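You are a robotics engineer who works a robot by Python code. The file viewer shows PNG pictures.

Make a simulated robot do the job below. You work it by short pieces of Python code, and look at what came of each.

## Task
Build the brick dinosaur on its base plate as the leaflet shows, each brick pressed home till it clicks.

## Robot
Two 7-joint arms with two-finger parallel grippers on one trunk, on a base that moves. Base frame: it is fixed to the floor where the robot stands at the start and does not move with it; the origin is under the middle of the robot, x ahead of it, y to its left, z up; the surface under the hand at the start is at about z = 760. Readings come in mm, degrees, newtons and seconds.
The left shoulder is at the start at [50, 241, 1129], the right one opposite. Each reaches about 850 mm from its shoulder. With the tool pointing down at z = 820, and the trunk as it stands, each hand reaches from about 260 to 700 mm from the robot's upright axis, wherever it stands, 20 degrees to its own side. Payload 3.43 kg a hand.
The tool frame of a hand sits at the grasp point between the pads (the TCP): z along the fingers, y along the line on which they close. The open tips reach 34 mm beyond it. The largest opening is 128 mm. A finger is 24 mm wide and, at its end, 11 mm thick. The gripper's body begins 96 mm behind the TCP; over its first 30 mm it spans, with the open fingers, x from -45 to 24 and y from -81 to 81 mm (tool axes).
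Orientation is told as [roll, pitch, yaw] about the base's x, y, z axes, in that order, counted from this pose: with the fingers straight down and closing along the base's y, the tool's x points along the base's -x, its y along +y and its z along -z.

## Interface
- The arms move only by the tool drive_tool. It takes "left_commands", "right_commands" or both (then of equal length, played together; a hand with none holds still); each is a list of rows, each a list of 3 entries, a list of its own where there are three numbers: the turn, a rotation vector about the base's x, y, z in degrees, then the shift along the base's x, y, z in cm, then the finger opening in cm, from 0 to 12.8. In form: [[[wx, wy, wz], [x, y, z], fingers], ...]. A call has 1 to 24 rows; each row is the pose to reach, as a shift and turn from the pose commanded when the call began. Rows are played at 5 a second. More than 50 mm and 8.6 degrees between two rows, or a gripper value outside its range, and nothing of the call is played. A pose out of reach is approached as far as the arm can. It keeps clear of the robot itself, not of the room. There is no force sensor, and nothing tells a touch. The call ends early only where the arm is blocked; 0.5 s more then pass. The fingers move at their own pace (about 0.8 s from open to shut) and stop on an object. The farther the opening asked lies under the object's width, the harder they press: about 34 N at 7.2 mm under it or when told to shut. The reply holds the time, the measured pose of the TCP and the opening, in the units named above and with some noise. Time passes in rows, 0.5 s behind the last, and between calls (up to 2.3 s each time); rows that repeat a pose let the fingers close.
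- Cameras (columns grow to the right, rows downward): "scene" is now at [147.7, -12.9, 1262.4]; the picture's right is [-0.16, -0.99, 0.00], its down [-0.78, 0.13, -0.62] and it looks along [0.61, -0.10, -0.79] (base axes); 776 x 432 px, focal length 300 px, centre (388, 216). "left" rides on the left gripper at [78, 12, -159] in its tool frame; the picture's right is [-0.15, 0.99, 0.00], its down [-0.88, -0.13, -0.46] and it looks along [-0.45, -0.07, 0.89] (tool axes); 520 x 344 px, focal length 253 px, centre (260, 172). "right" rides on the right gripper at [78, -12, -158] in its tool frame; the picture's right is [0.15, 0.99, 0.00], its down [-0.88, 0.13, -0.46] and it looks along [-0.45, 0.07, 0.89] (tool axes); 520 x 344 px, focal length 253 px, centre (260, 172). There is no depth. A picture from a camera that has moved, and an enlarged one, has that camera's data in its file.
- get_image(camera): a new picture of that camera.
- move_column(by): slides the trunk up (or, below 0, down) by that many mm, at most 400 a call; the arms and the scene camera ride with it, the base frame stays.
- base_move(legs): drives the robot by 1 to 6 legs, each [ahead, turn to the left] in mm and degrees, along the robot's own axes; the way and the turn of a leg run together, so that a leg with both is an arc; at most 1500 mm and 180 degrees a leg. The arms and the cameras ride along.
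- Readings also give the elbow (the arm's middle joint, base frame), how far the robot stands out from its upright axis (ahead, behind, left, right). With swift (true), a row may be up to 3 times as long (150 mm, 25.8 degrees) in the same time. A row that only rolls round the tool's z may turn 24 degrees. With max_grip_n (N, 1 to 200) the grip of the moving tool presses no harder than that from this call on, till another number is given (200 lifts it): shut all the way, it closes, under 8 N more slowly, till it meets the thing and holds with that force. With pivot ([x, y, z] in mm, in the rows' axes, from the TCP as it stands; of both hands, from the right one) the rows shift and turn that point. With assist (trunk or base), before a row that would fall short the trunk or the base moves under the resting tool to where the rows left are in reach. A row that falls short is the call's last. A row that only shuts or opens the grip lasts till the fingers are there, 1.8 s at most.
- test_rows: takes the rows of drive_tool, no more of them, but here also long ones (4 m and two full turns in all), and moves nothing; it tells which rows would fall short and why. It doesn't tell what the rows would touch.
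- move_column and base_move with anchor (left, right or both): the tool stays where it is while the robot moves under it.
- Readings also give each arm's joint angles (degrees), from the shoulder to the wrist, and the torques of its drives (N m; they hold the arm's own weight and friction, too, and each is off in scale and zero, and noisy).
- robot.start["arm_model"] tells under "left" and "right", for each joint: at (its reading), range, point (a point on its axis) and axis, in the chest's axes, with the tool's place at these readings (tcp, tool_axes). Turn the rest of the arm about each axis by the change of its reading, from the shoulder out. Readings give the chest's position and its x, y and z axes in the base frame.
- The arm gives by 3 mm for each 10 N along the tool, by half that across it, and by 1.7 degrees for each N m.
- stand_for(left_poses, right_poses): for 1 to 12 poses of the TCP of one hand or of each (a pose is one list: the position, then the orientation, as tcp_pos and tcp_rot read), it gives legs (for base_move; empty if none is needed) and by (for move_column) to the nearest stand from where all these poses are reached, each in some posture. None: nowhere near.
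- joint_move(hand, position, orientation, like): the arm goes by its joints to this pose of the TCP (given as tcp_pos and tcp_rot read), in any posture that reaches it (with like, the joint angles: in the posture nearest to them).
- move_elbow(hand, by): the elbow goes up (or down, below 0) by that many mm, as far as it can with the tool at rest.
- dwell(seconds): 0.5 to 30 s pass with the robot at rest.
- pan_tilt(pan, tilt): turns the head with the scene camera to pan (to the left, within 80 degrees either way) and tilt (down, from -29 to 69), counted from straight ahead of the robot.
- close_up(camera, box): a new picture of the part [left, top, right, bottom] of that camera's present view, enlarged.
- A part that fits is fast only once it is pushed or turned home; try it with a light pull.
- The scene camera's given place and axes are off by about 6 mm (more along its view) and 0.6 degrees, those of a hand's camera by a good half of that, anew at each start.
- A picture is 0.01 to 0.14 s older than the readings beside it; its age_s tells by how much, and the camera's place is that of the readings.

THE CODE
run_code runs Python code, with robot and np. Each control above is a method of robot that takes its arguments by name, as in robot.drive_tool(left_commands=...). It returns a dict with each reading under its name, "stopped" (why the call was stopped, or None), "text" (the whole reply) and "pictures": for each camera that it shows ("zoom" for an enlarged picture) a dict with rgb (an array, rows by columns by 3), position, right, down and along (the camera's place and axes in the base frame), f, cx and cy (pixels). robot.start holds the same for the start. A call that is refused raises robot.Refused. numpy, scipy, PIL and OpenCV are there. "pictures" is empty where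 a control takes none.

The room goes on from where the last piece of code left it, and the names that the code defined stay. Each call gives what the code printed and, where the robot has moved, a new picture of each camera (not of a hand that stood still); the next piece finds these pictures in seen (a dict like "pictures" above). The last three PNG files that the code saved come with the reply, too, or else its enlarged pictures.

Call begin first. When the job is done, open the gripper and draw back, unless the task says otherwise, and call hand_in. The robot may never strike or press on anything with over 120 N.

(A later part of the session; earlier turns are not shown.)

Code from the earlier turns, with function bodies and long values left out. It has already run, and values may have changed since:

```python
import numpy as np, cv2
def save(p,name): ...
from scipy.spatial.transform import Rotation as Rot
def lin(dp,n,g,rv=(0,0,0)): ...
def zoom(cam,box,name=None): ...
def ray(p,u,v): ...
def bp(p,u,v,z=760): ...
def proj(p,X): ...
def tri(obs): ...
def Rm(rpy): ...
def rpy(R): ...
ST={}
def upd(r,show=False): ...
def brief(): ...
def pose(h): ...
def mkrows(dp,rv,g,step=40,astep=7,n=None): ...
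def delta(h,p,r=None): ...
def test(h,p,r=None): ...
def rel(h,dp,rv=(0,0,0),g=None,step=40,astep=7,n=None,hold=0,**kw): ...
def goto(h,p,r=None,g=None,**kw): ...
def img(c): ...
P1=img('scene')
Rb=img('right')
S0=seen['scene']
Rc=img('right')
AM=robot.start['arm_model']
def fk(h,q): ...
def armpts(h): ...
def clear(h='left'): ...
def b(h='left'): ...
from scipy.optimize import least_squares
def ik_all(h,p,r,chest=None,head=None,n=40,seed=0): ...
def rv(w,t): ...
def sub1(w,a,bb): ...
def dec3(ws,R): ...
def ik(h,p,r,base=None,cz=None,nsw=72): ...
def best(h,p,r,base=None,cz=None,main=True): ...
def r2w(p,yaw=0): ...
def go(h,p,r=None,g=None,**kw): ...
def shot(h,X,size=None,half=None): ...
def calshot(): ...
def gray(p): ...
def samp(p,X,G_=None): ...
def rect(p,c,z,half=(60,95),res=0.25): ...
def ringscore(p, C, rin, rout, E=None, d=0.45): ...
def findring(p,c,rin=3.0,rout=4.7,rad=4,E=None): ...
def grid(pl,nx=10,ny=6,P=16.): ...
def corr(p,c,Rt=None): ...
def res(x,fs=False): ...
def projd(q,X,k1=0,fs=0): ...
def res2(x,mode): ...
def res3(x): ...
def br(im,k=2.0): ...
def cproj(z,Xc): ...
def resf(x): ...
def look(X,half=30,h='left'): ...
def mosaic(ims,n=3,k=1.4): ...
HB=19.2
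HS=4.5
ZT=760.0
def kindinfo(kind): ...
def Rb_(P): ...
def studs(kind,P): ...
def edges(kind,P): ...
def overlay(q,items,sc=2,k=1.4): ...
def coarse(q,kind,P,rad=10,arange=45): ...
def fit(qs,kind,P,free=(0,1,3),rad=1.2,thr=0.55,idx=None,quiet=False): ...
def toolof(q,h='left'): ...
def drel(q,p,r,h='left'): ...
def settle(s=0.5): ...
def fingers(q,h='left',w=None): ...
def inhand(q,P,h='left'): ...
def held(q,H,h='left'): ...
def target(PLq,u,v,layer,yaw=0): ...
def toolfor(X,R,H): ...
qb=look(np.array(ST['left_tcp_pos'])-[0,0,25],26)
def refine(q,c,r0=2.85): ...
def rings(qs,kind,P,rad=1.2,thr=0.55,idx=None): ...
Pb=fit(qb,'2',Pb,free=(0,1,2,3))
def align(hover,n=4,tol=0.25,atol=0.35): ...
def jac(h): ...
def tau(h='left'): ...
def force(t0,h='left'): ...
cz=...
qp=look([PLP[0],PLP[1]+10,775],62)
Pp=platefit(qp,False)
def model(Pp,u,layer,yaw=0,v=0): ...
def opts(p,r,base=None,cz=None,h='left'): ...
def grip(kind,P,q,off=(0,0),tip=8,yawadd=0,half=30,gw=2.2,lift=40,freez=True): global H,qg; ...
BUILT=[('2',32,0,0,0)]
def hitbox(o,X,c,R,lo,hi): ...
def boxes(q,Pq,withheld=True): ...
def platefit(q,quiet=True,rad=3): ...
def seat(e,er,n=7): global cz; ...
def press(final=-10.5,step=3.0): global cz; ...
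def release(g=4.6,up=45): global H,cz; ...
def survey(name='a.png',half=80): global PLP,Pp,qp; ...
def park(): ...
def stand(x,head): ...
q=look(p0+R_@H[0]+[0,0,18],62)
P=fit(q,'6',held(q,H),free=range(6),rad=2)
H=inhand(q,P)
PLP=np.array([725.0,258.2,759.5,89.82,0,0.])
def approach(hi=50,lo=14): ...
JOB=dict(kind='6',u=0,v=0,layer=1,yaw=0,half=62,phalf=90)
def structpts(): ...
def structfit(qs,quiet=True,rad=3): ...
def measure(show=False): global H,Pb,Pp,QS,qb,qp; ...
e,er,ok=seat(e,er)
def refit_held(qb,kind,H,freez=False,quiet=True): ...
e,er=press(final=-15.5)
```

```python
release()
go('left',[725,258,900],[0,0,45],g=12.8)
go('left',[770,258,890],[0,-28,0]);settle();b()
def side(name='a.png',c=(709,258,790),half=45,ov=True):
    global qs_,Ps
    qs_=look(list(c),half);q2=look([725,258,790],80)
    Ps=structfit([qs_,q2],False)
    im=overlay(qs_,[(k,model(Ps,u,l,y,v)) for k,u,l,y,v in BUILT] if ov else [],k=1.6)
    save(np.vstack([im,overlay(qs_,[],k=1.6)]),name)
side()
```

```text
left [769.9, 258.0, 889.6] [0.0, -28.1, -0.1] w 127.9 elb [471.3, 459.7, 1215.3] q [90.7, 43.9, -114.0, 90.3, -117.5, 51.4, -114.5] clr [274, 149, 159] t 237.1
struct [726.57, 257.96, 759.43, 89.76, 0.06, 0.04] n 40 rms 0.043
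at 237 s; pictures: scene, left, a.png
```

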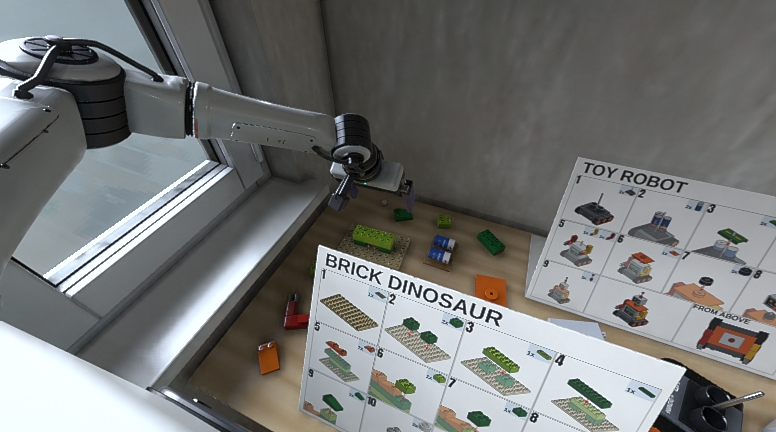

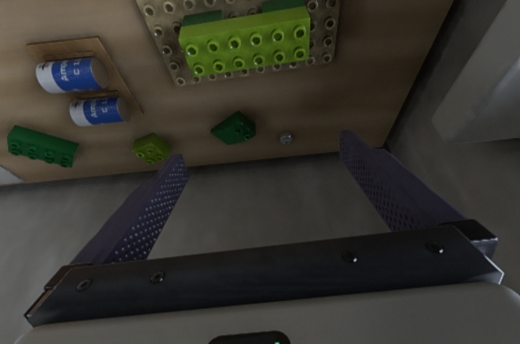

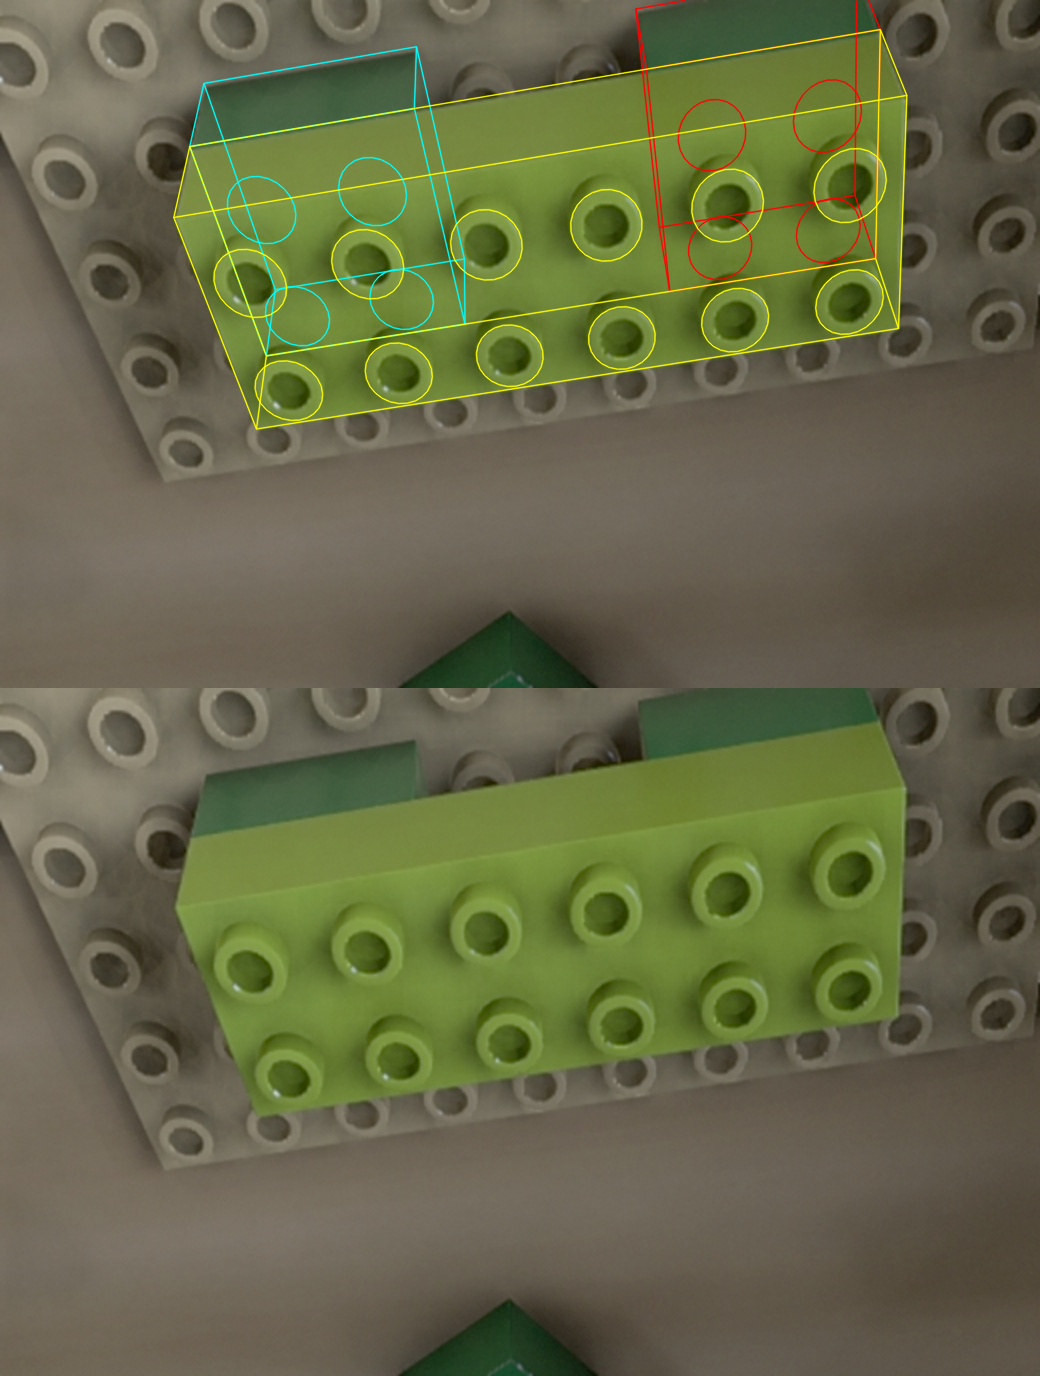

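```python
go('left',[700,230,1000],[0,0,60],g=8)
def park(yaw=None):
    p=ST['left_tcp_pos'];hd=ST['robot x, y, heading'][2]
    if p[2]<1100:
        if p[2]<995: go('left',[max(p[0],660),min(p[1],240),1000],None)
        go('left',[650,200,1130],None)
    go('left',r2w([450,150,1135])[0],None if yaw is None else [0,0,yaw+hd]);b()
park(90)
stand(92,-83);upd(robot.pan_tilt(pan=30,tilt=48))
go('left',[400,-330,1100],[0,0,0],g=12.8);settle();Fa=look([400,-300,770],100)['full']
go('left',[400,-320,1100],[0,0,86]);settle();Fb=look([400,-300,770],100)['full'];b()
save(cv2.resize(np.hstack([Fa['rgb'],Fb['rgb']]),None,fx=1.5,fy=1.5,interpolation=cv2.INTER_CUBIC),'a.png')
```

```text
left [608.7, 152.4, 1134.0] [-0.1, -0.6, 86.1] w 79.7 elb [467.7, 415.8, 1337.9] q [116.1, 34.4, -97.6, 96.4, -68.1, 95.5, -27.9] clr [317, 325, 143] t 242.4
base [95.1, 40.6, -82.9]
left [398.3, -321.2, 1098.4] [-0.4, 0.0, 86.2] w 127.9 elb [609.3, -107.2, 1314.8] q [120.5, 57.3, -105.3, 114.6, -71.2, 93.4, 44.6] clr [231, 289, 177] t 253.7
at 254 s; pictures: scene, right, left, a.png
```

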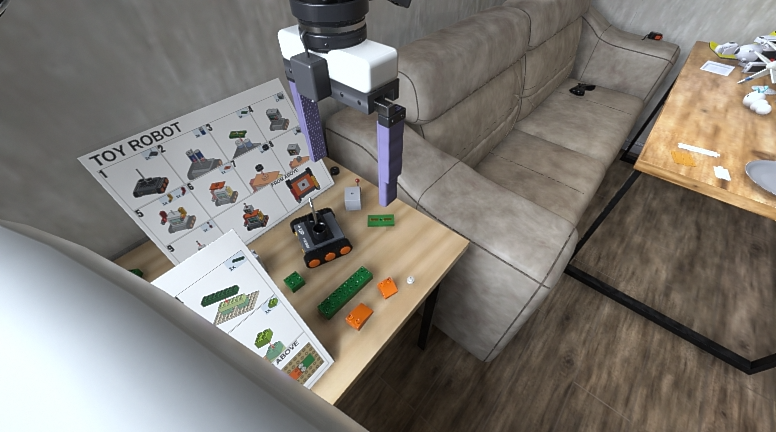

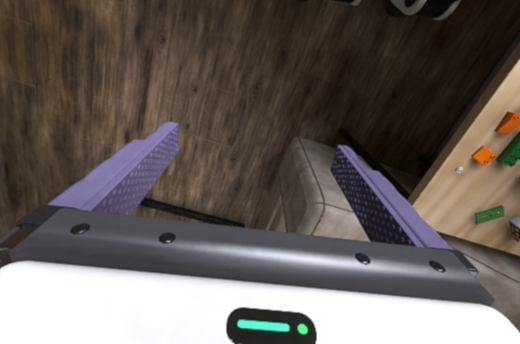

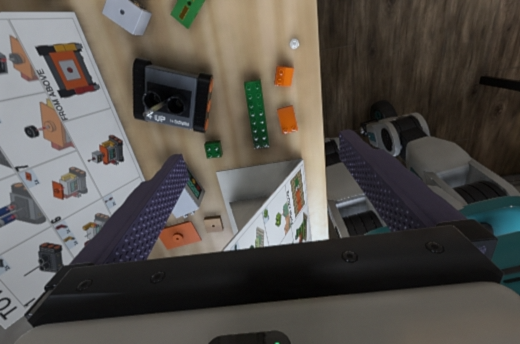

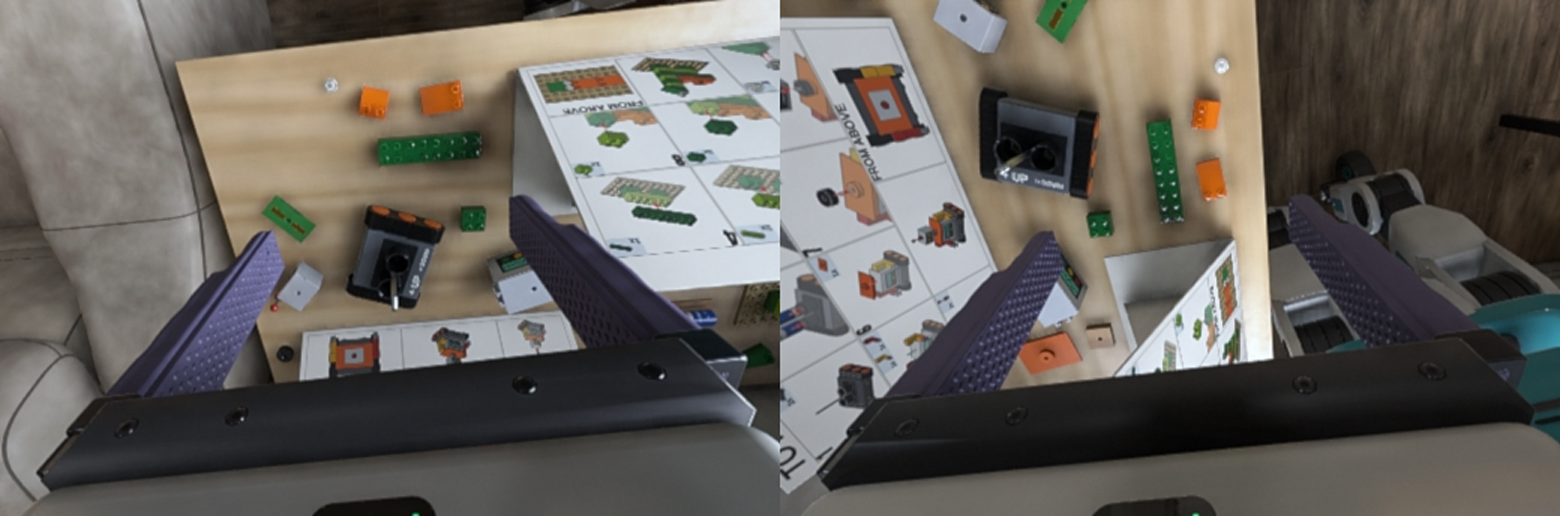

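```python
S=seen['scene']
print('antenna',tri([(Fa,263,205),(Fb,143,114.5),(S,311,199)]))
print('leaf BR',tri([(Fa,346,45),(Fb,303,160)]),'base back',bp(Fb,217,172),'top', tri([(S,232,230),(Rb,463,228),(S0,505,182)]))
print('toy corners',[bp(Fb,*uv,790) for uv in((212,74),(206,132),(134,118),(135,59))])
go('left',[417,-305,960],[0,0,86]);b();settle()
q=look([417,-284,780],80);P,s_=coarse(q,'8',[417,-284,759.5,85.5],rad=6,arange=4);P=fit(q,'8',P,free=(0,1,2,3))
save(overlay(q,[('8',P)],k=1),'a.png')
c=np.array(P[:3])+Rb_(P)@[-16,0,0];opts([c[0],c[1],800],[0,0,P[3]])
```

```text
antenna (array([ 552.89, -351.47,  919.6 ]), [array([-1.8,  1.8]), array([3.1, 0. ]), array([-1.2,  0.3])])
leaf BR (array([ 342.48, -167.19,  764.53]), [array([0.1, 0.1]), array([ 0.1, -0.1])]) base back [ 532.12 -175.43  760.  ] top (array([ 489.48, -180.1 , 1037.65]), [array([ 1.9, -2.4]), array([ 4.3, -0.5]), array([-1.9,  3.1])])
toy corners [array([ 476.88, -374.41,  790.  ]), array([ 519.08, -276.47,  790.  ]), array([ 643.41, -330.92,  790.  ]), array([ 597.89, -424.86,  790.  ])]
left [417.9, -304.6, 958.5] [0.2, -0.3, 85.7] w 127.9 elb [626.7, -96.6, 1259.2] q [106.4, 63.1, -114.9, 120.7, -88.4, 77.5, 44.1] clr [209, 190, 142] t 254.8
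8 [418.58, -283.52, 759.25, 85.73, 0.0, 0.0] n 16 rms 0.065
[np.float64(417.392301415935), np.float64(-299.47238048021563), 800] [0, 0, np.float64(85.72558720162932)] None
    [ 101.   48. -143.  111. -101.   45.   53.] [ 585. -170. 1249.] 4 105
    [  87.   56. -123.  111. -107.   58.   49.] [ 607. -136. 1202.] 24 85
    [  65.   60.  -96.  111. -113.   69.   45.] [ 615. -103. 1149.] 46 62
    [  41.   58.  -67.  111. -119.   81.   39.] [ 606.  -73. 1094.] 34 36
    [  24.   51.  -44.  111. -127.   91.   32.] [ 582.  -48. 1042.] 24 9
at 255 s; pictures: scene, left, a.png
```

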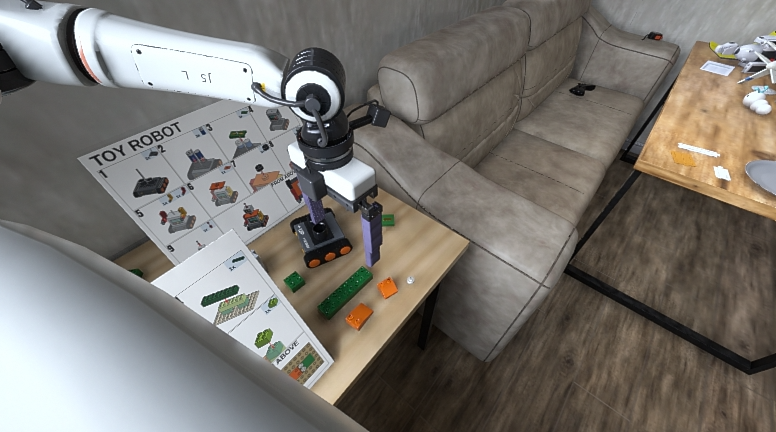

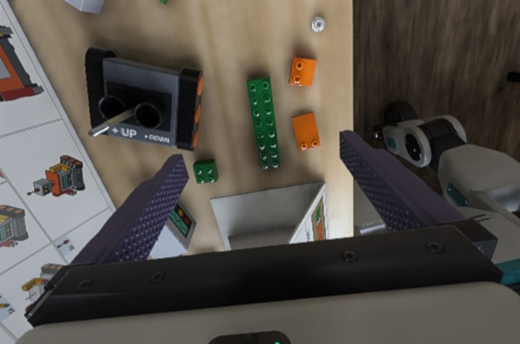

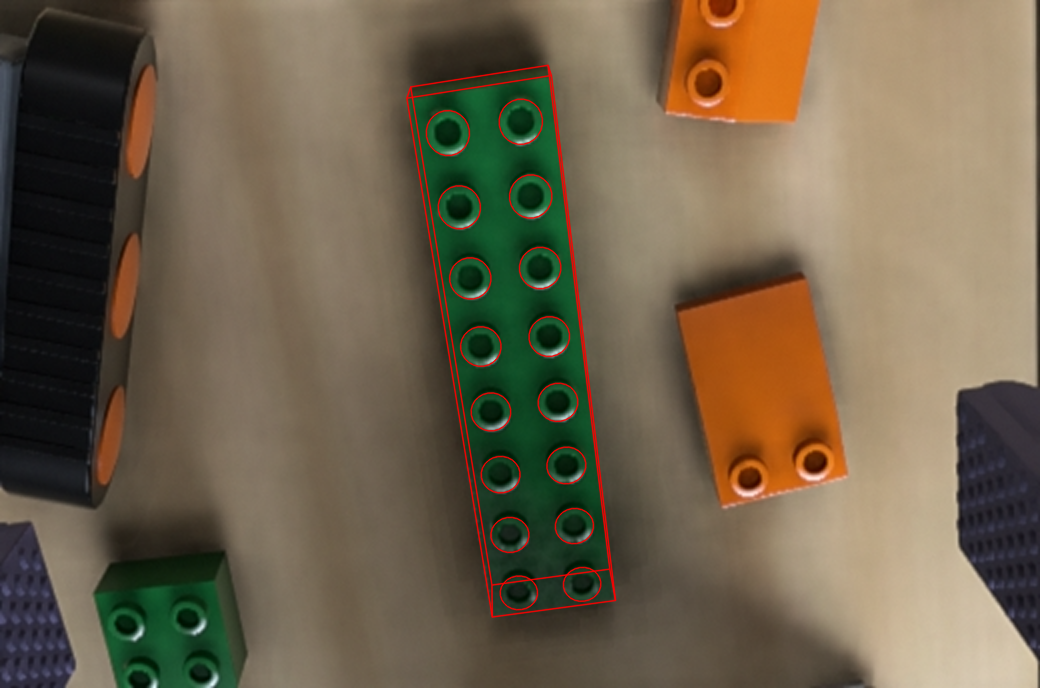

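```python
LT=np.linspace([489,-179,1036],[515,246,1030],60)
upd(robot.move_elbow(hand='left',by=25));b()
go('left',[c[0],c[1],880],[0,0,P[3]],g=4.6);b()
go('left',[c[0],c[1],830],[0,0,P[3]],step=20);settle();b()
q=look([418,-290,780],75);P=fit(q,'8',P,free=(0,1,2,3),rad=3)
save(overlay(q,[('8',P)],k=1),'a.png')
```

```text
left [419.2, -304.4, 959.5] [0.2, -0.2, 85.7] w 127.9 elb [621.3, -97.7, 1278.4] q [115.6, 60.8, -125.2, 120.8, -85.4, 73.2, 43.8] clr [216, 197, 145] t 256.2
left [413.7, -298.3, 880.3] [0.0, 0.0, 86.0] w 45.8 elb [617.4, -119.1, 1241.3] q [101.0, 59.0, -124.5, 118.9, -97.4, 65.5, 48.5] clr [199, 137, 142] t 257.4
left [418.9, -299.7, 830.7] [-0.3, 0.2, 85.5] w 45.8 elb [609.5, -131.7, 1222.8] q [93.9, 56.8, -126.1, 114.8, -103.3, 59.7, 49.2] clr [188, 104, 139] t 259.0
8 [417.41, -282.18, 759.4, 85.65, 0.0, 0.0] n 16 rms 0.052
at 259 s; pictures: scene, left, a.png
```

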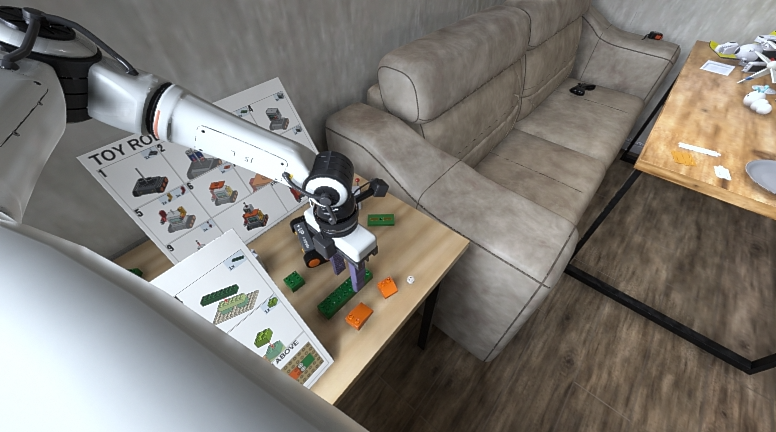

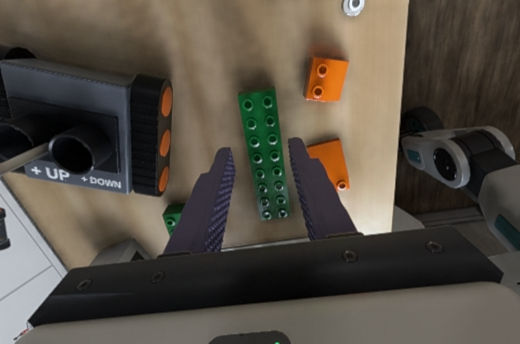

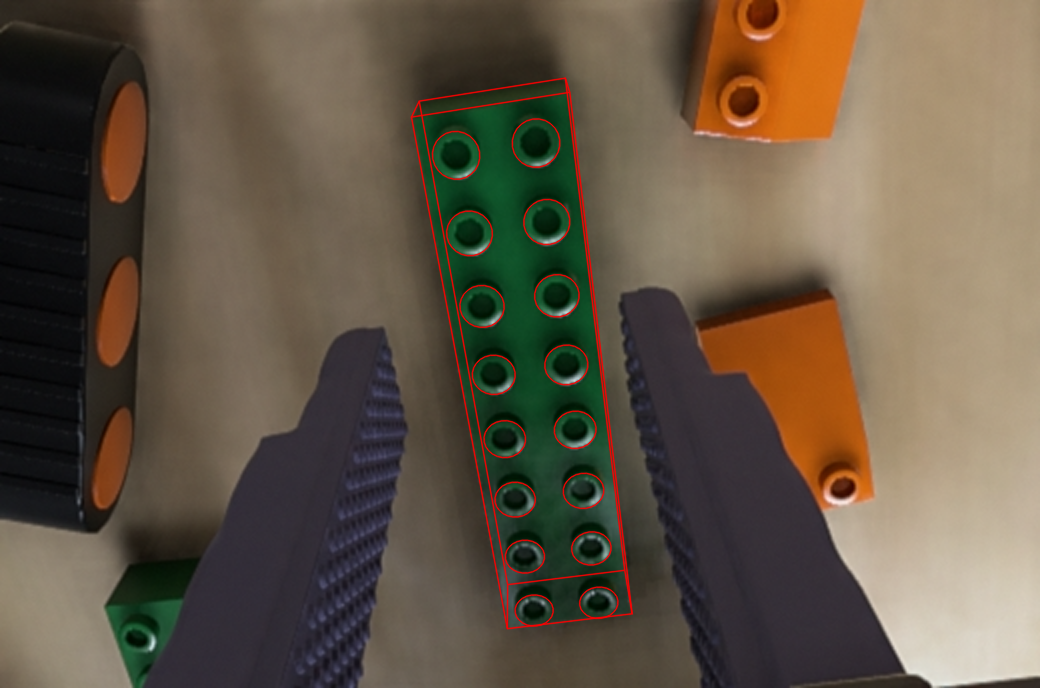

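```python
P=grip('8',P,q,off=(-17,0),tip=7,half=75,lift=60);b()
go('left',[400,-340,1000],[0,0,86]);b()
go('left',r2w([450,150,1135])[0],[0,0,97]);b()
settle();p0,R_=pose('left');q=look(p0+R_@H[0]+[0,0,18],75);P=fit(q,'8',held(q,H),free=range(6),rad=2);print(inhand(q,P))
save(overlay(q,[('8',P)],k=1),'a.png')
```

```text
8 [417.79, -282.74, 759.05, 85.68, 0.0, 0.0] n 16 rms 0.036
 open, in hand [-16.85   0.73  41.32]
w 30.5
8 [418.3, -282.61, 759.13, 86.19, 0.0, 0.0] n 16 rms 0.048
 gripped [-16.91   0.04  41.23]
8 [417.66, -284.6, 817.16, 86.2, 0.06, 0.0] n 16 rms 0.038
 lifted [-17.     0.06  41.38]
left [414.9, -303.1, 858.1] [0.1, -0.2, 86.0] w 30.5 elb [622.2, -119.2, 1221.4] q [92.6, 59.4, -118.7, 116.4, -101.0, 66.0, 47.7] clr [187, 118, 144] t 264.2
left [402.8, -338.9, 1003.0] [0.1, 0.0, 85.9] w 30.5 elb [610.6, -124.7, 1271.6] q [107.0, 57.4, -108.0, 114.6, -83.1, 83.0, 44.0] clr [214, 225, 181] t 265.6
left [296.5, -387.1, 1135.9] [0.0, 0.0, 97.0] w 30.5 elb [526.9, -197.3, 1346.9] q [118.4, 34.0, -100.3, 96.4, -66.2, 93.4, 60.7] clr [245, 313, 301] t 267.2
8 [295.54, -371.48, 1094.22, 97.06, 0.32, 0.33] n 16 rms 0.054
(array([-17.06,   0.09,  41.5 ]), array([[-1.  ,  0.  , -0.  ],
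       [ 0.  ,  1.  , -0.01],
       [ 0.  , -0.01, -1.  ]]))
at 268 s; pictures: scene, left, a.png
```

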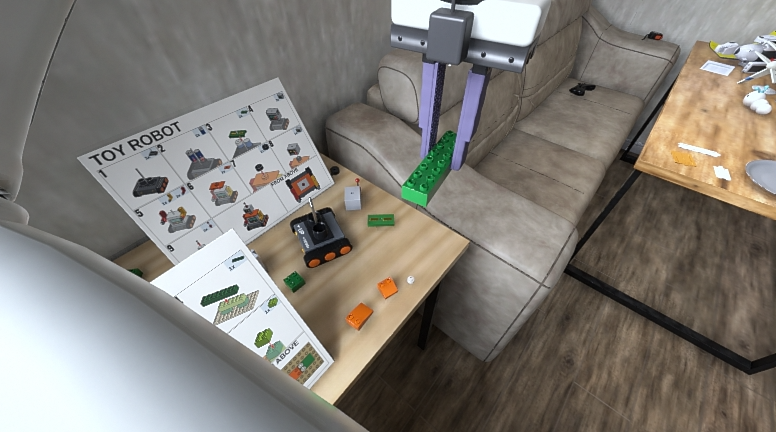

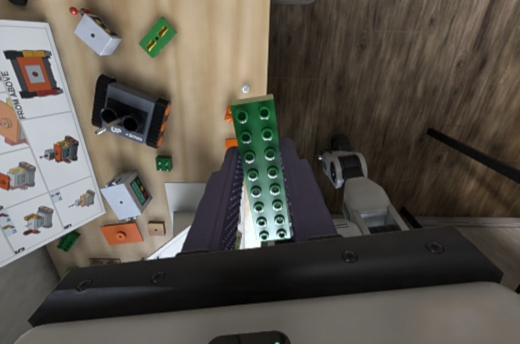

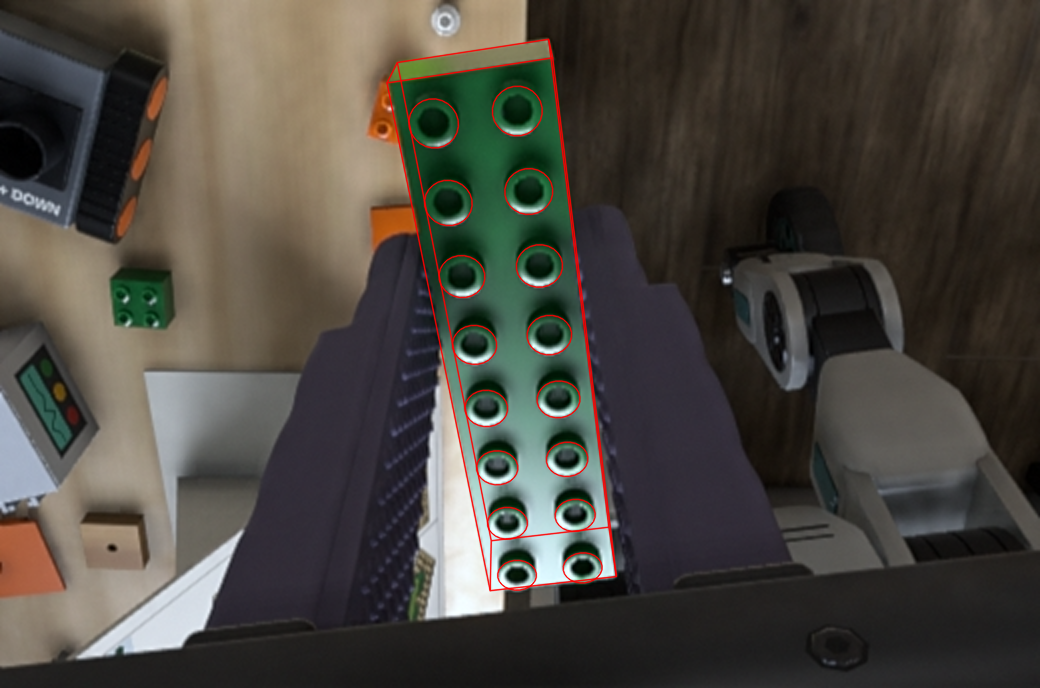

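```python
H=inhand(q,P)
stand(152,-6);upd(robot.pan_tilt(pan=24,tilt=46))
JOB=dict(kind='8',u=-16,v=0,layer=2,yaw=180,half=75,views=[([PLP[0],PLP[1]+50,772],42),([PLP[0],PLP[1]-10,772],42)])
go('left',[660,170,1130],[0,0,225]);b()
approach()
e,er=measure(True)
save(overlay(qb,[('plate',Pp),('8',Pb),('6',model(Pp,0,1))]),'a.png')
```

```text
base [152.3, 41.5, -2.8]
left [659.5, 169.7, 1128.8] [0.1, 0.2, -134.8] w 30.5 elb [472.5, 400.4, 1348.4] q [118.0, 29.0, -105.8, 83.3, -65.9, 91.4, 99.2] clr [324, 333, 179] t 276.1
left [725.1, 258.4, 896.3] [-0.4, -0.1, -90.0] w 30.5 elb [490.7, 411.1, 1243.7] q [96.0, 31.4, -119.6, 69.8, -74.6, 67.6, 126.7] clr [264, 203, 211] t 279.8
left [725.1, 261.5, 859.1] [-0.4, -0.6, -90.5] w 30.5 elb [494.0, 408.0, 1224.2] q [91.5, 30.4, -119.8, 66.9, -75.6, 63.9, 125.1] clr [247, 182, 212] t 280.9
struct [724.81, 257.24, 758.72, 89.89, -0.2, 0.05] n 25 rms 0.048
8 [723.86, 242.78, 816.11, -90.32, -0.24, -0.57] n 16 rms 0.041
err [-0.76  1.51 12.98] rot [-0.52  0.45 -0.21] H [-16.92  -0.07  41.53]
at 281 s; pictures: scene, right, left, a.png
```

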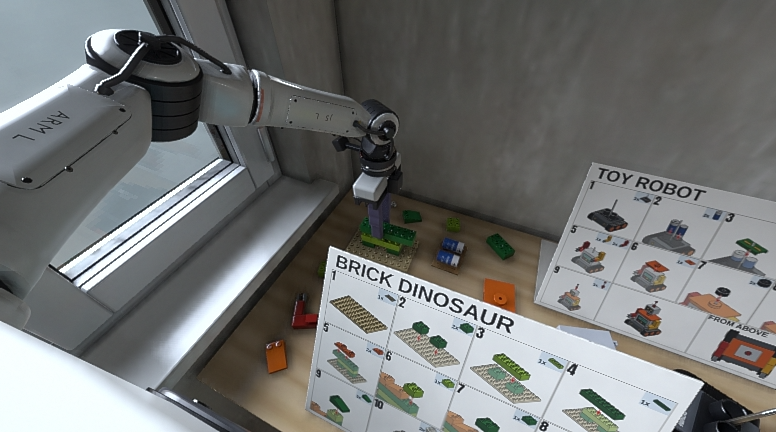

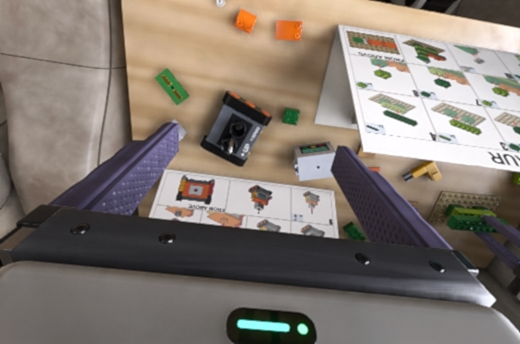

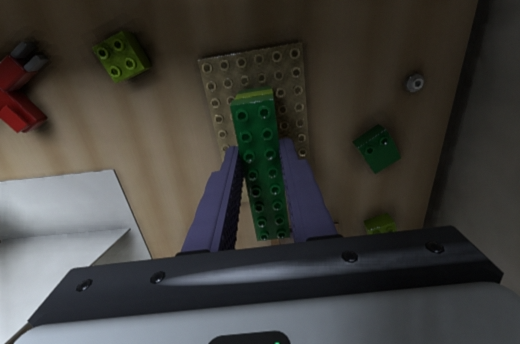

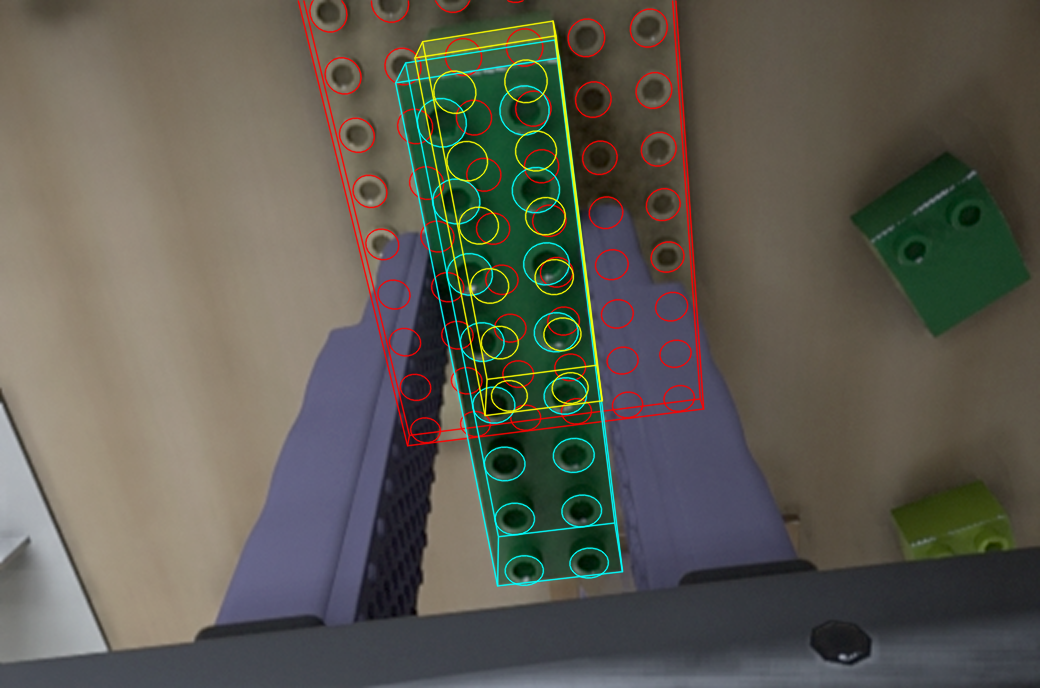

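```python
def align(hover,n=4,tol=0.4,atol=0.3):
    for i in range(n+1):
        e,er=measure();d=np.array([0,0,hover])-e
        if i==n or (np.abs(d[:2]).max()<tol and abs(d[2])<1.2 and abs(er[2])<atol and np.abs(er[:2]).max()<0.6): break
        d=np.where(np.abs(d)<1.5,d*0.6,d)
        rr=-er*np.array([abs(er[0])>0.35,abs(er[1])>0.35,0.8 if abs(er[2])>0.15 else 0])
        piv=toolof(qb)[1]@H[0]
        rel('left',d-np.cross(np.radians(rr),piv),rr,step=5)
    return e,er
e,er=align(7.0,n=3)
e,er,ok=seat(e,er);print(ok)
save(overlay(qb,[('8',Pb)]),'a.png')
```

```text
err [-0.55  1.77 13.42] rot [-0.29  0.48 -0.23] H [-16.68  -0.01  41.18] 
err [ 0.16 -0.06  6.66] rot [-0.24 -0.03 -0.15] H [-16.98  -0.07  41.6 ] 
err [1.12 0.7  4.3 ] rot [ 0.06  0.02 -0.17] H [-16.75  -0.05  41.31] cz 2.6 F [-0.2  0.3  3.6]
err [1.04 0.46 4.17] rot [-0.12 -0.15 -0.2 ] H [-16.91  -0.03  41.51] cz 2.6 F [0.6 0.7 3.9]
err [0.07 0.04 3.56] rot [-0.05 -0.13 -0.03] H [-16.78  -0.06  41.34] cz 2.6 F [ 1.2 -0.2  2.5]
True
at 286 s; pictures: scene, left, a.png
```

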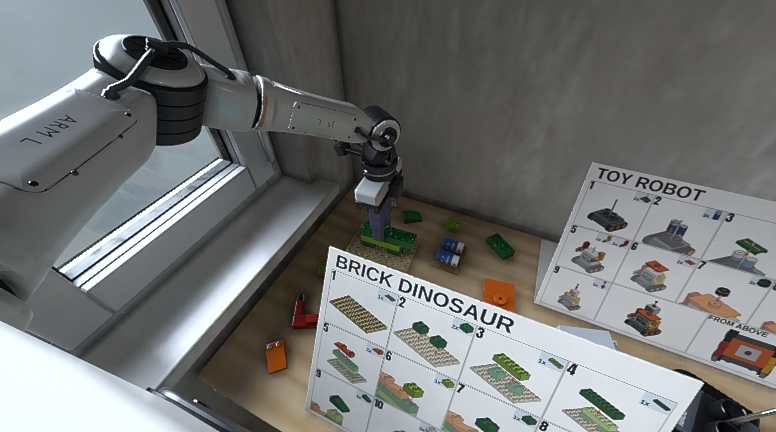

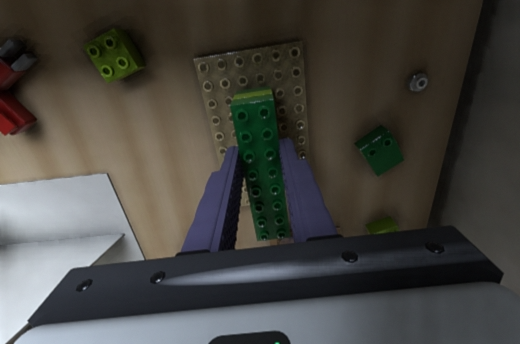

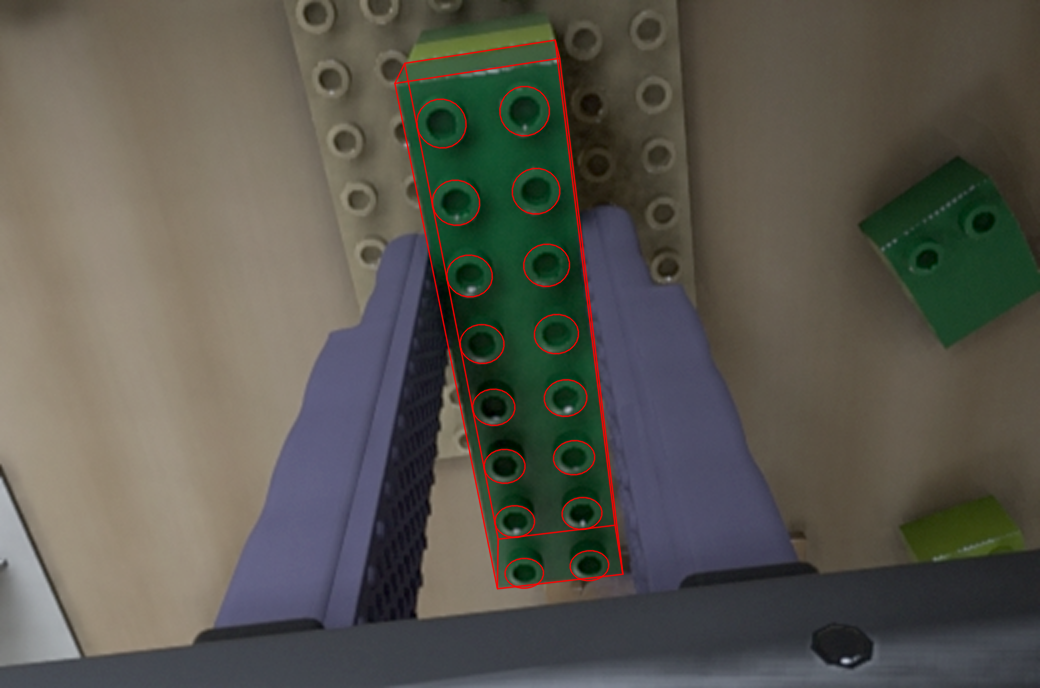

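```python
e,er=press(final=-18.4)
save(overlay(qb,[('8',Pb)]),'a.png')
```

```text
err [ 0.11 -0.12  3.28] rot [-0.13 -0.3  -0.02] H [-16.9   -0.03  41.49] cz -0.4 F [0.7 1.  7.3]
err [ 0.15 -0.12  3.11] rot [-0.05 -0.48  0.  ] H [-16.89  -0.02  41.49] cz -3.4 F [ 0.9  1.9 11.9]
err [ 0.14 -0.1   3.07] rot [-0.17 -0.54  0.03] H [-16.92  -0.03  41.52] cz -6.4 F [-0.8  2.6 17.7]
err [0.14 0.01 3.09] rot [-0.06 -0.52  0.01] H [-16.82  -0.04  41.39] cz -9.4 F [-1.6  3.4 20.9]
err [0.12 0.01 2.95] rot [ 0.02 -0.47  0.01] H [-16.79  -0.08  41.34] cz -12.4 F [-3.6  3.8 26.9]
err [ 0.13 -0.1   0.01] rot [ 0.17 -0.16 -0.04] H [-16.76  -0.15  41.03] cz -15.4 F [-3.8  4.1 28.5]
err [0.22 0.03 0.15] rot [-0.08 -0.33  0.01] H [-16.63  -0.09  40.  ] cz -18.4 F [-4.8  4.2 32.8]
at 294 s; pictures: scene, left, a.png
```

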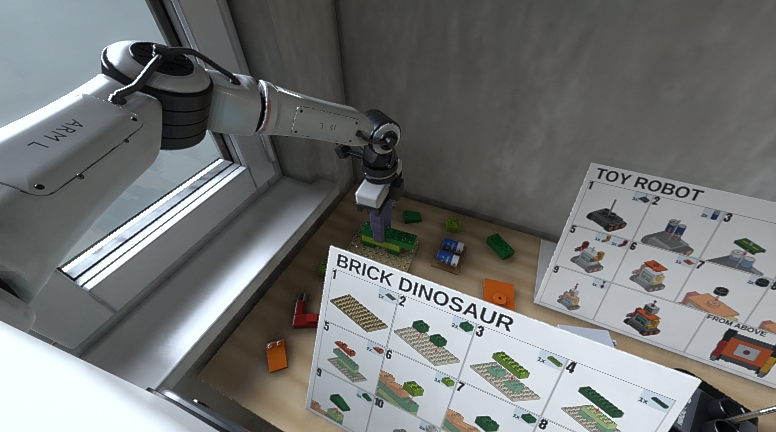

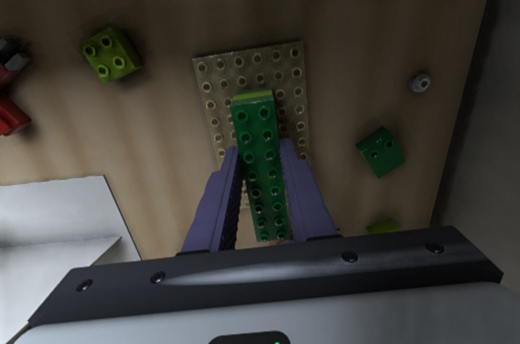

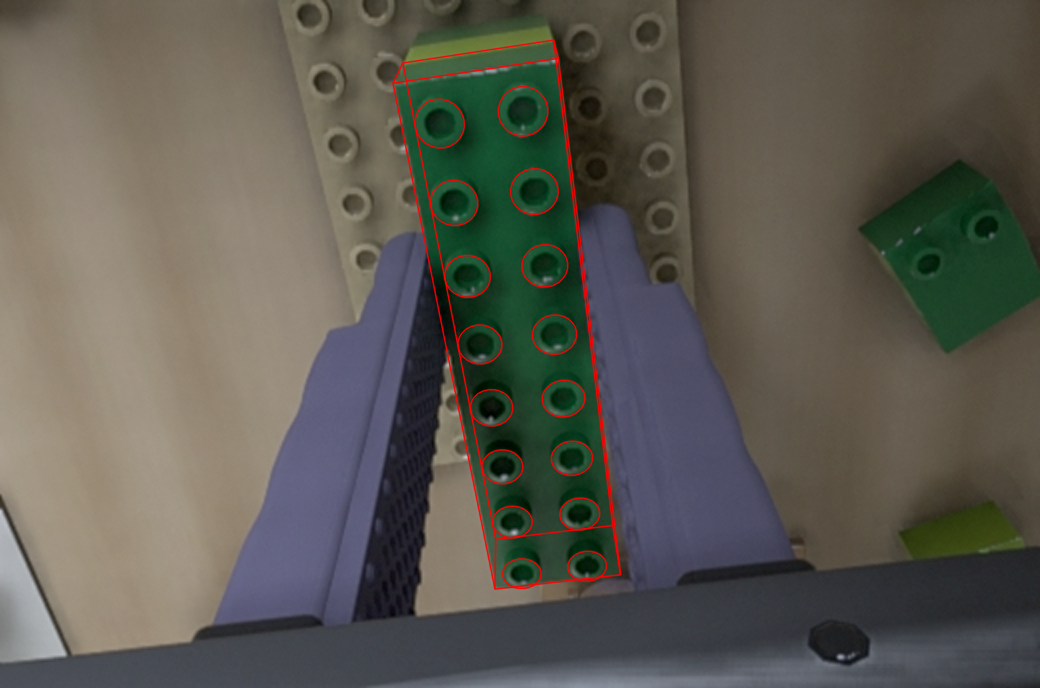

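```python
release()
go('left',[725,258,930],[0,0,170],g=12.8)
go('left',[725,258,930],[0,0,50])
go('left',[785,245,915],[0,-28,0]);settle();b()
side(c=(709,245,795),half=52)
go('left',[700,230,1000],[0,0,60]);go('left',[650,200,1130],None)
go('left',[520,290,1130],[0,0,30]);b();settle()
Fo=look([421,353,775],60);save(br(Fo['rgb'],1.4),'b.png')
```

```text
left [785.3, 247.3, 913.3] [-0.1, -27.9, 0.0] w 128.1 elb [475.9, 446.2, 1230.2] q [94.1, 38.2, -114.4, 85.6, -111.1, 52.1, -118.2] clr [275, 172, 187] t 308.2
struct [724.41, 255.89, 759.96, 89.55, 0.15, 0.1] n 32 rms 0.035
STOPPED: stopped in row 5 (left hand): the arm was blocked; the commanded pose is now the measured one
left [541.5, 262.6, 1127.4] [0.9, -0.1, 32.5] w 128.1 elb [398.0, 516.2, 1312.8] q [118.7, 56.0, -96.7, 115.7, -68.0, 99.3, -84.2] clr [346, 330, 103] t 314.6
at 315 s; pictures: scene, right, left, a.png, b.png
```

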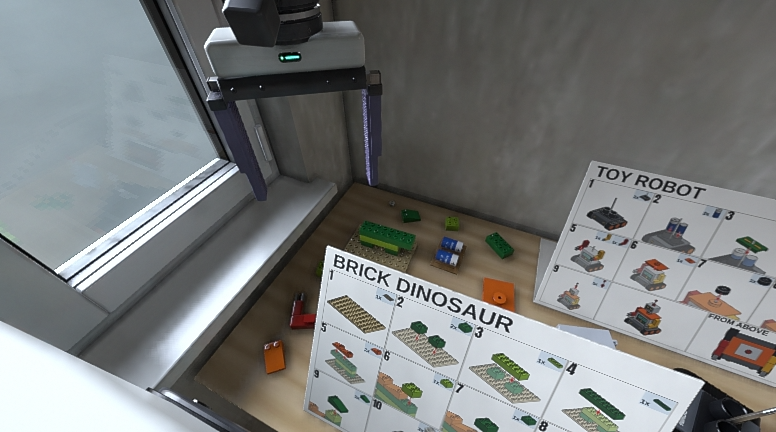

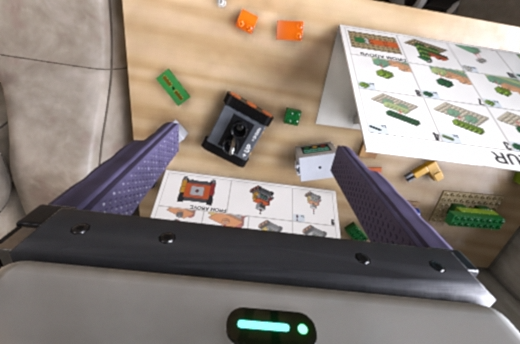

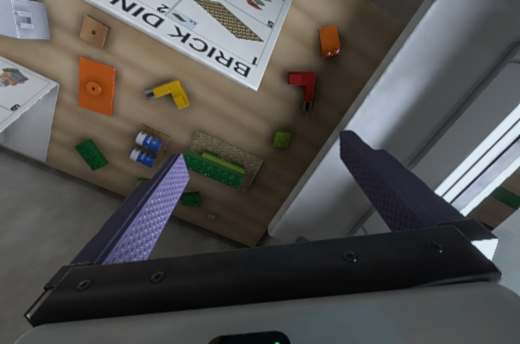

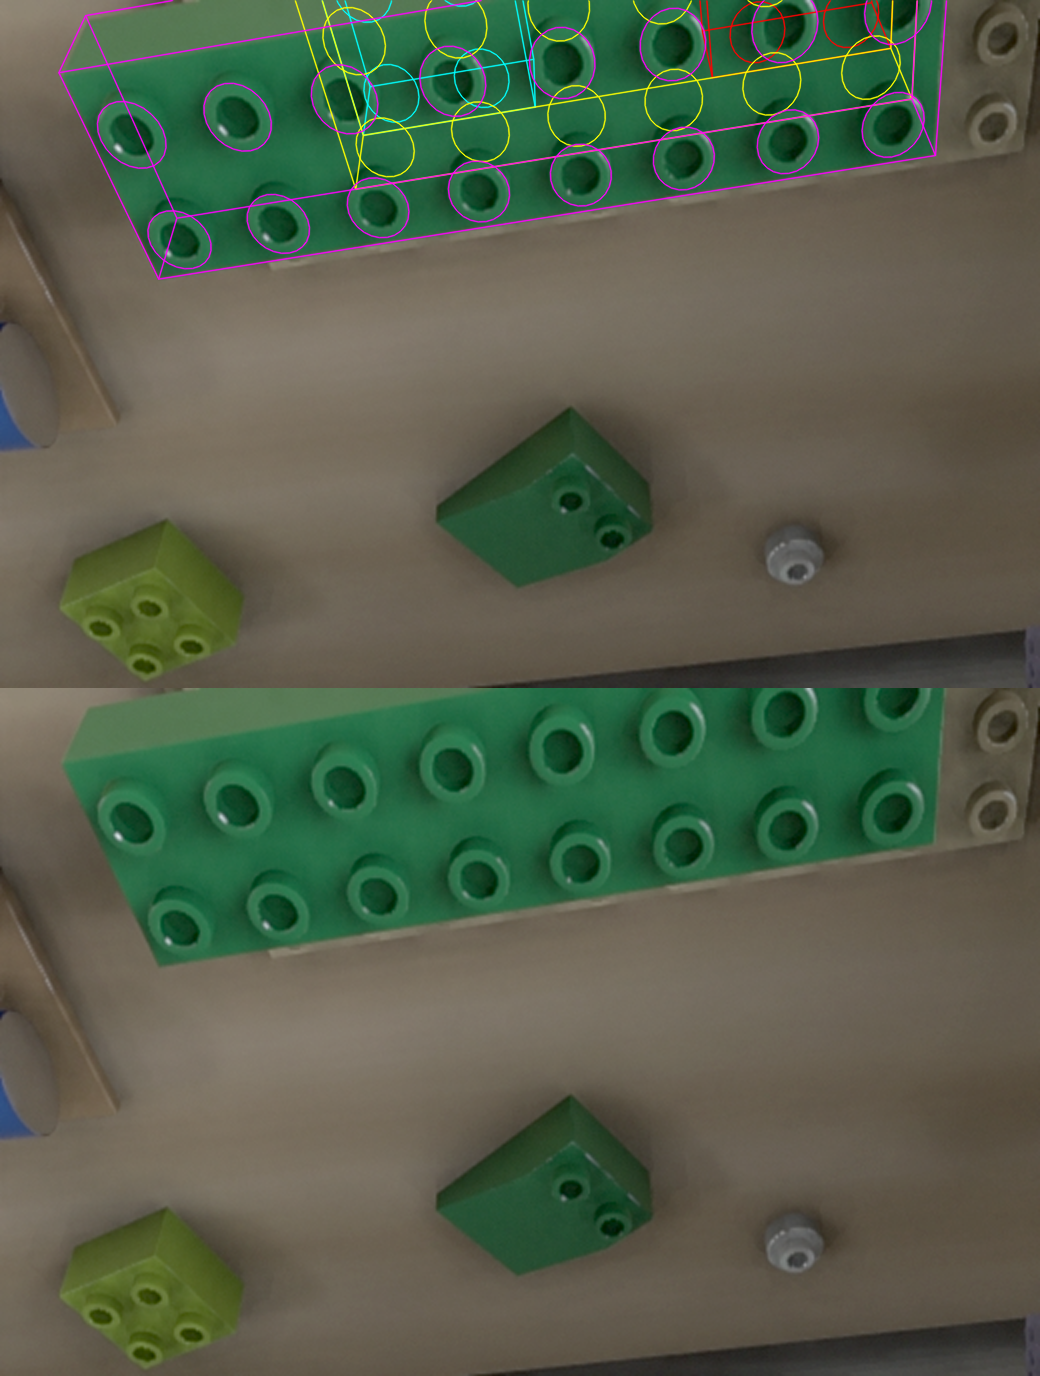

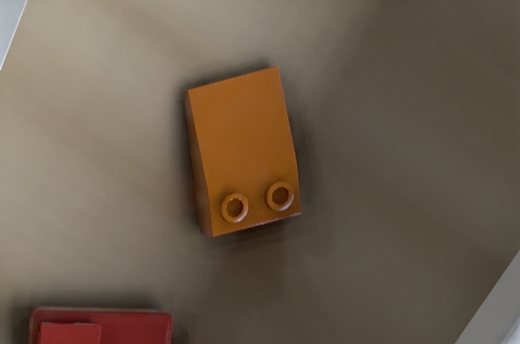

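```python
print(ST['left_joint torques'],ST['stands out'],ST['robot x, y, heading'],ST['chest position'])
rel('left',[60,-70,0],step=15);b();print(ST['left_joint torques'],ST['stands out'])
upd(robot.pan_tilt(pan=62,tilt=8));W1=img('scene');save(W1,'a.png')
upd(robot.pan_tilt(pan=45,tilt=32));W2=img('scene')
```

```text
[11.32, 1.05, 5.09, -1.75, 0.07, -0.02, 0.0] [444.0, 280.0, 550.0, 600.0] [149.3, 42.3, -3.2] [152.5, 39.5, 1222.0]
left [607.1, 195.9, 1127.8] [0.6, 0.1, 33.8] w 128.1 elb [452.1, 448.9, 1323.6] q [114.3, 39.6, -96.2, 98.7, -70.0, 97.0, -83.8] clr [325, 323, 136] t 317.0
[12.61, -0.67, 5.07, -1.74, -0.05, -0.13, 0.07] [507.0, 280.0, 487.0, 598.0]
at 320 s; pictures: scene, left, a.png
```

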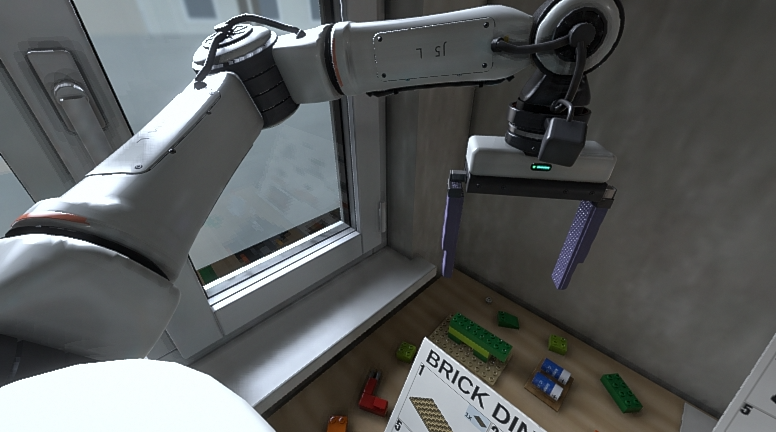

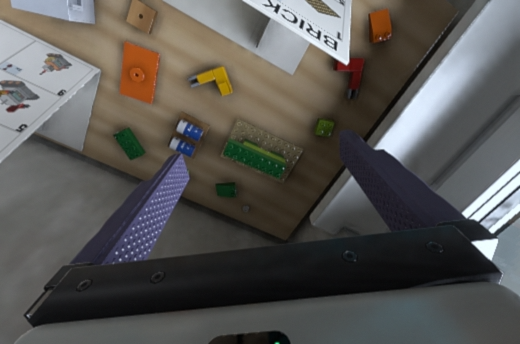

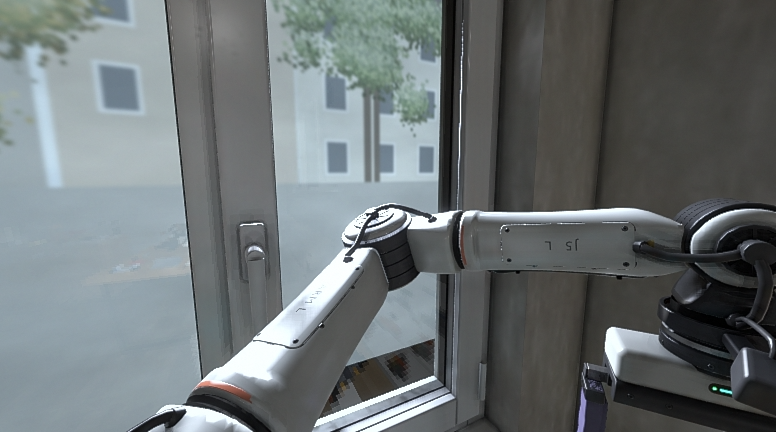

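```python
for y in(560,590,620): 
    o,d=ray(W1,254,252);print(y,o+d*(y-o[1])/d[1],end=' ');o,d=ray(W1,258,325);print(o+d*(y-o[1])/d[1])
print('glass corner',tri([(W2,208,303),(P1,297,262)]),tri([(W2,352,228),(P1,405,216)]))
print('rear table corner',bp(Rb,92,33,750),bp(Rc,117,33,750),bp(Rc,0,95,750))
def predict(h,dp,rvv,n=6):
    """least-change tracking from the present joints; returns elbows and leaflet clearances along the way"""
    q=np.array(ST[h+'_joint angles'],float);A=np.array(ST['chest axes']).T;c=np.array(ST['chest position']);P0,R0_=fk(h,q)
    rg=np.array(AM[h]['range']);out=[]
    for k in range(1,n+1):
        pt=P0[7]+A.T@np.array(dp,float)*k/n;Rt=Rot.from_rotvec(A.T@np.array(rvv,float)*k/n,degrees=True).as_matrix()@R0_
        q0=np.clip(q,rg[:,0]+.01,rg[:,1]-.01)
        def f(x):
            P,R=fk(h,x);return np.r_[P[7]-pt,3*Rot.from_matrix(R@Rt.T).as_rotvec(degrees=True),0.03*(x-q0)]
        q=least_squares(f,q0,bounds=(rg[:,0],rg[:,1]),max_nfev=8).x
        p=fk(h,q)[0]@A.T+c
        cl=min(np.min(np.linalg.norm(np.linspace(p[a],p[b_],25)[:,None]-LT[None],axis=2)) for a,b_ in((1,3),(3,5),(5,7)))
        out.append((p[3],cl))
    return out
def go(h,p,r=None,g=None,ymax=475,cmin=72,**kw):
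    t=test(h,p,r)
    if 'every row' not in t: raise RuntimeError(t)
    if h=='left':
        dp,rr=delta(h,p,r);pr=predict(h,dp,rr);ym=max(a[0][1] for a in pr);cm=min(a[1] for a in pr)
        if (ym>ymax and ym>ST['left_elbow'][1]+1) or cm<cmin: raise RuntimeError('guard: elbow y %.0f, leaflet %.0f'%(ym,cm))
    res_=goto(h,p,r,g,**kw)
    if ST.get('stopped'): raise RuntimeError('stopped')
    return res_
print(predict('left',*delta('left',[541.5,262.6,1127.4],[0,0,32.5]))[-1],predict('left',*delta('left',[520,290,1130],[0,0,30]))[-1])
ZS=ZT+HB+HS-.5
s1,s2=bp(Fo,234,207,ZS),bp(Fo,280,195,ZS);print(s1,s2,bp(Fo,187,91,766),bp(Fo,278,68,766))
```

```text
560 [ 320.61  560.   1319.34] [ 319.68  560.   1212.91]
590 [ 323.97  590.   1312.02] [ 322.98  590.   1198.3 ]
620 [ 327.33  620.   1304.7 ] [ 326.28  620.   1183.7 ]
glass corner (array([ 346.28,  535.39, 1014.31]), [array([0.1, 0.2]), array([-0.1, -0.2])]) (array([ 626.55,  499.5 , 1027.17]), [array([1.4, 2.4]), array([-1.1, -2.1])])
rear table corner [-531.74  -96.25  750.  ] [-513.1   469.27  750.  ] [-530.84  -45.36  750.  ]
(array([ 393.91,  518.05, 1306.76]), np.float64(101.83282675298952)) (array([ 367.12,  539.17, 1296.67]), np.float64(109.04000733683758))
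[429.83 345.5  783.2 ] [419.71 357.98 783.2 ] [404.22 315.01 766.  ] [384.63 339.93 766.  ]
at 320 s; pictures: none, as the robot has not moved
```

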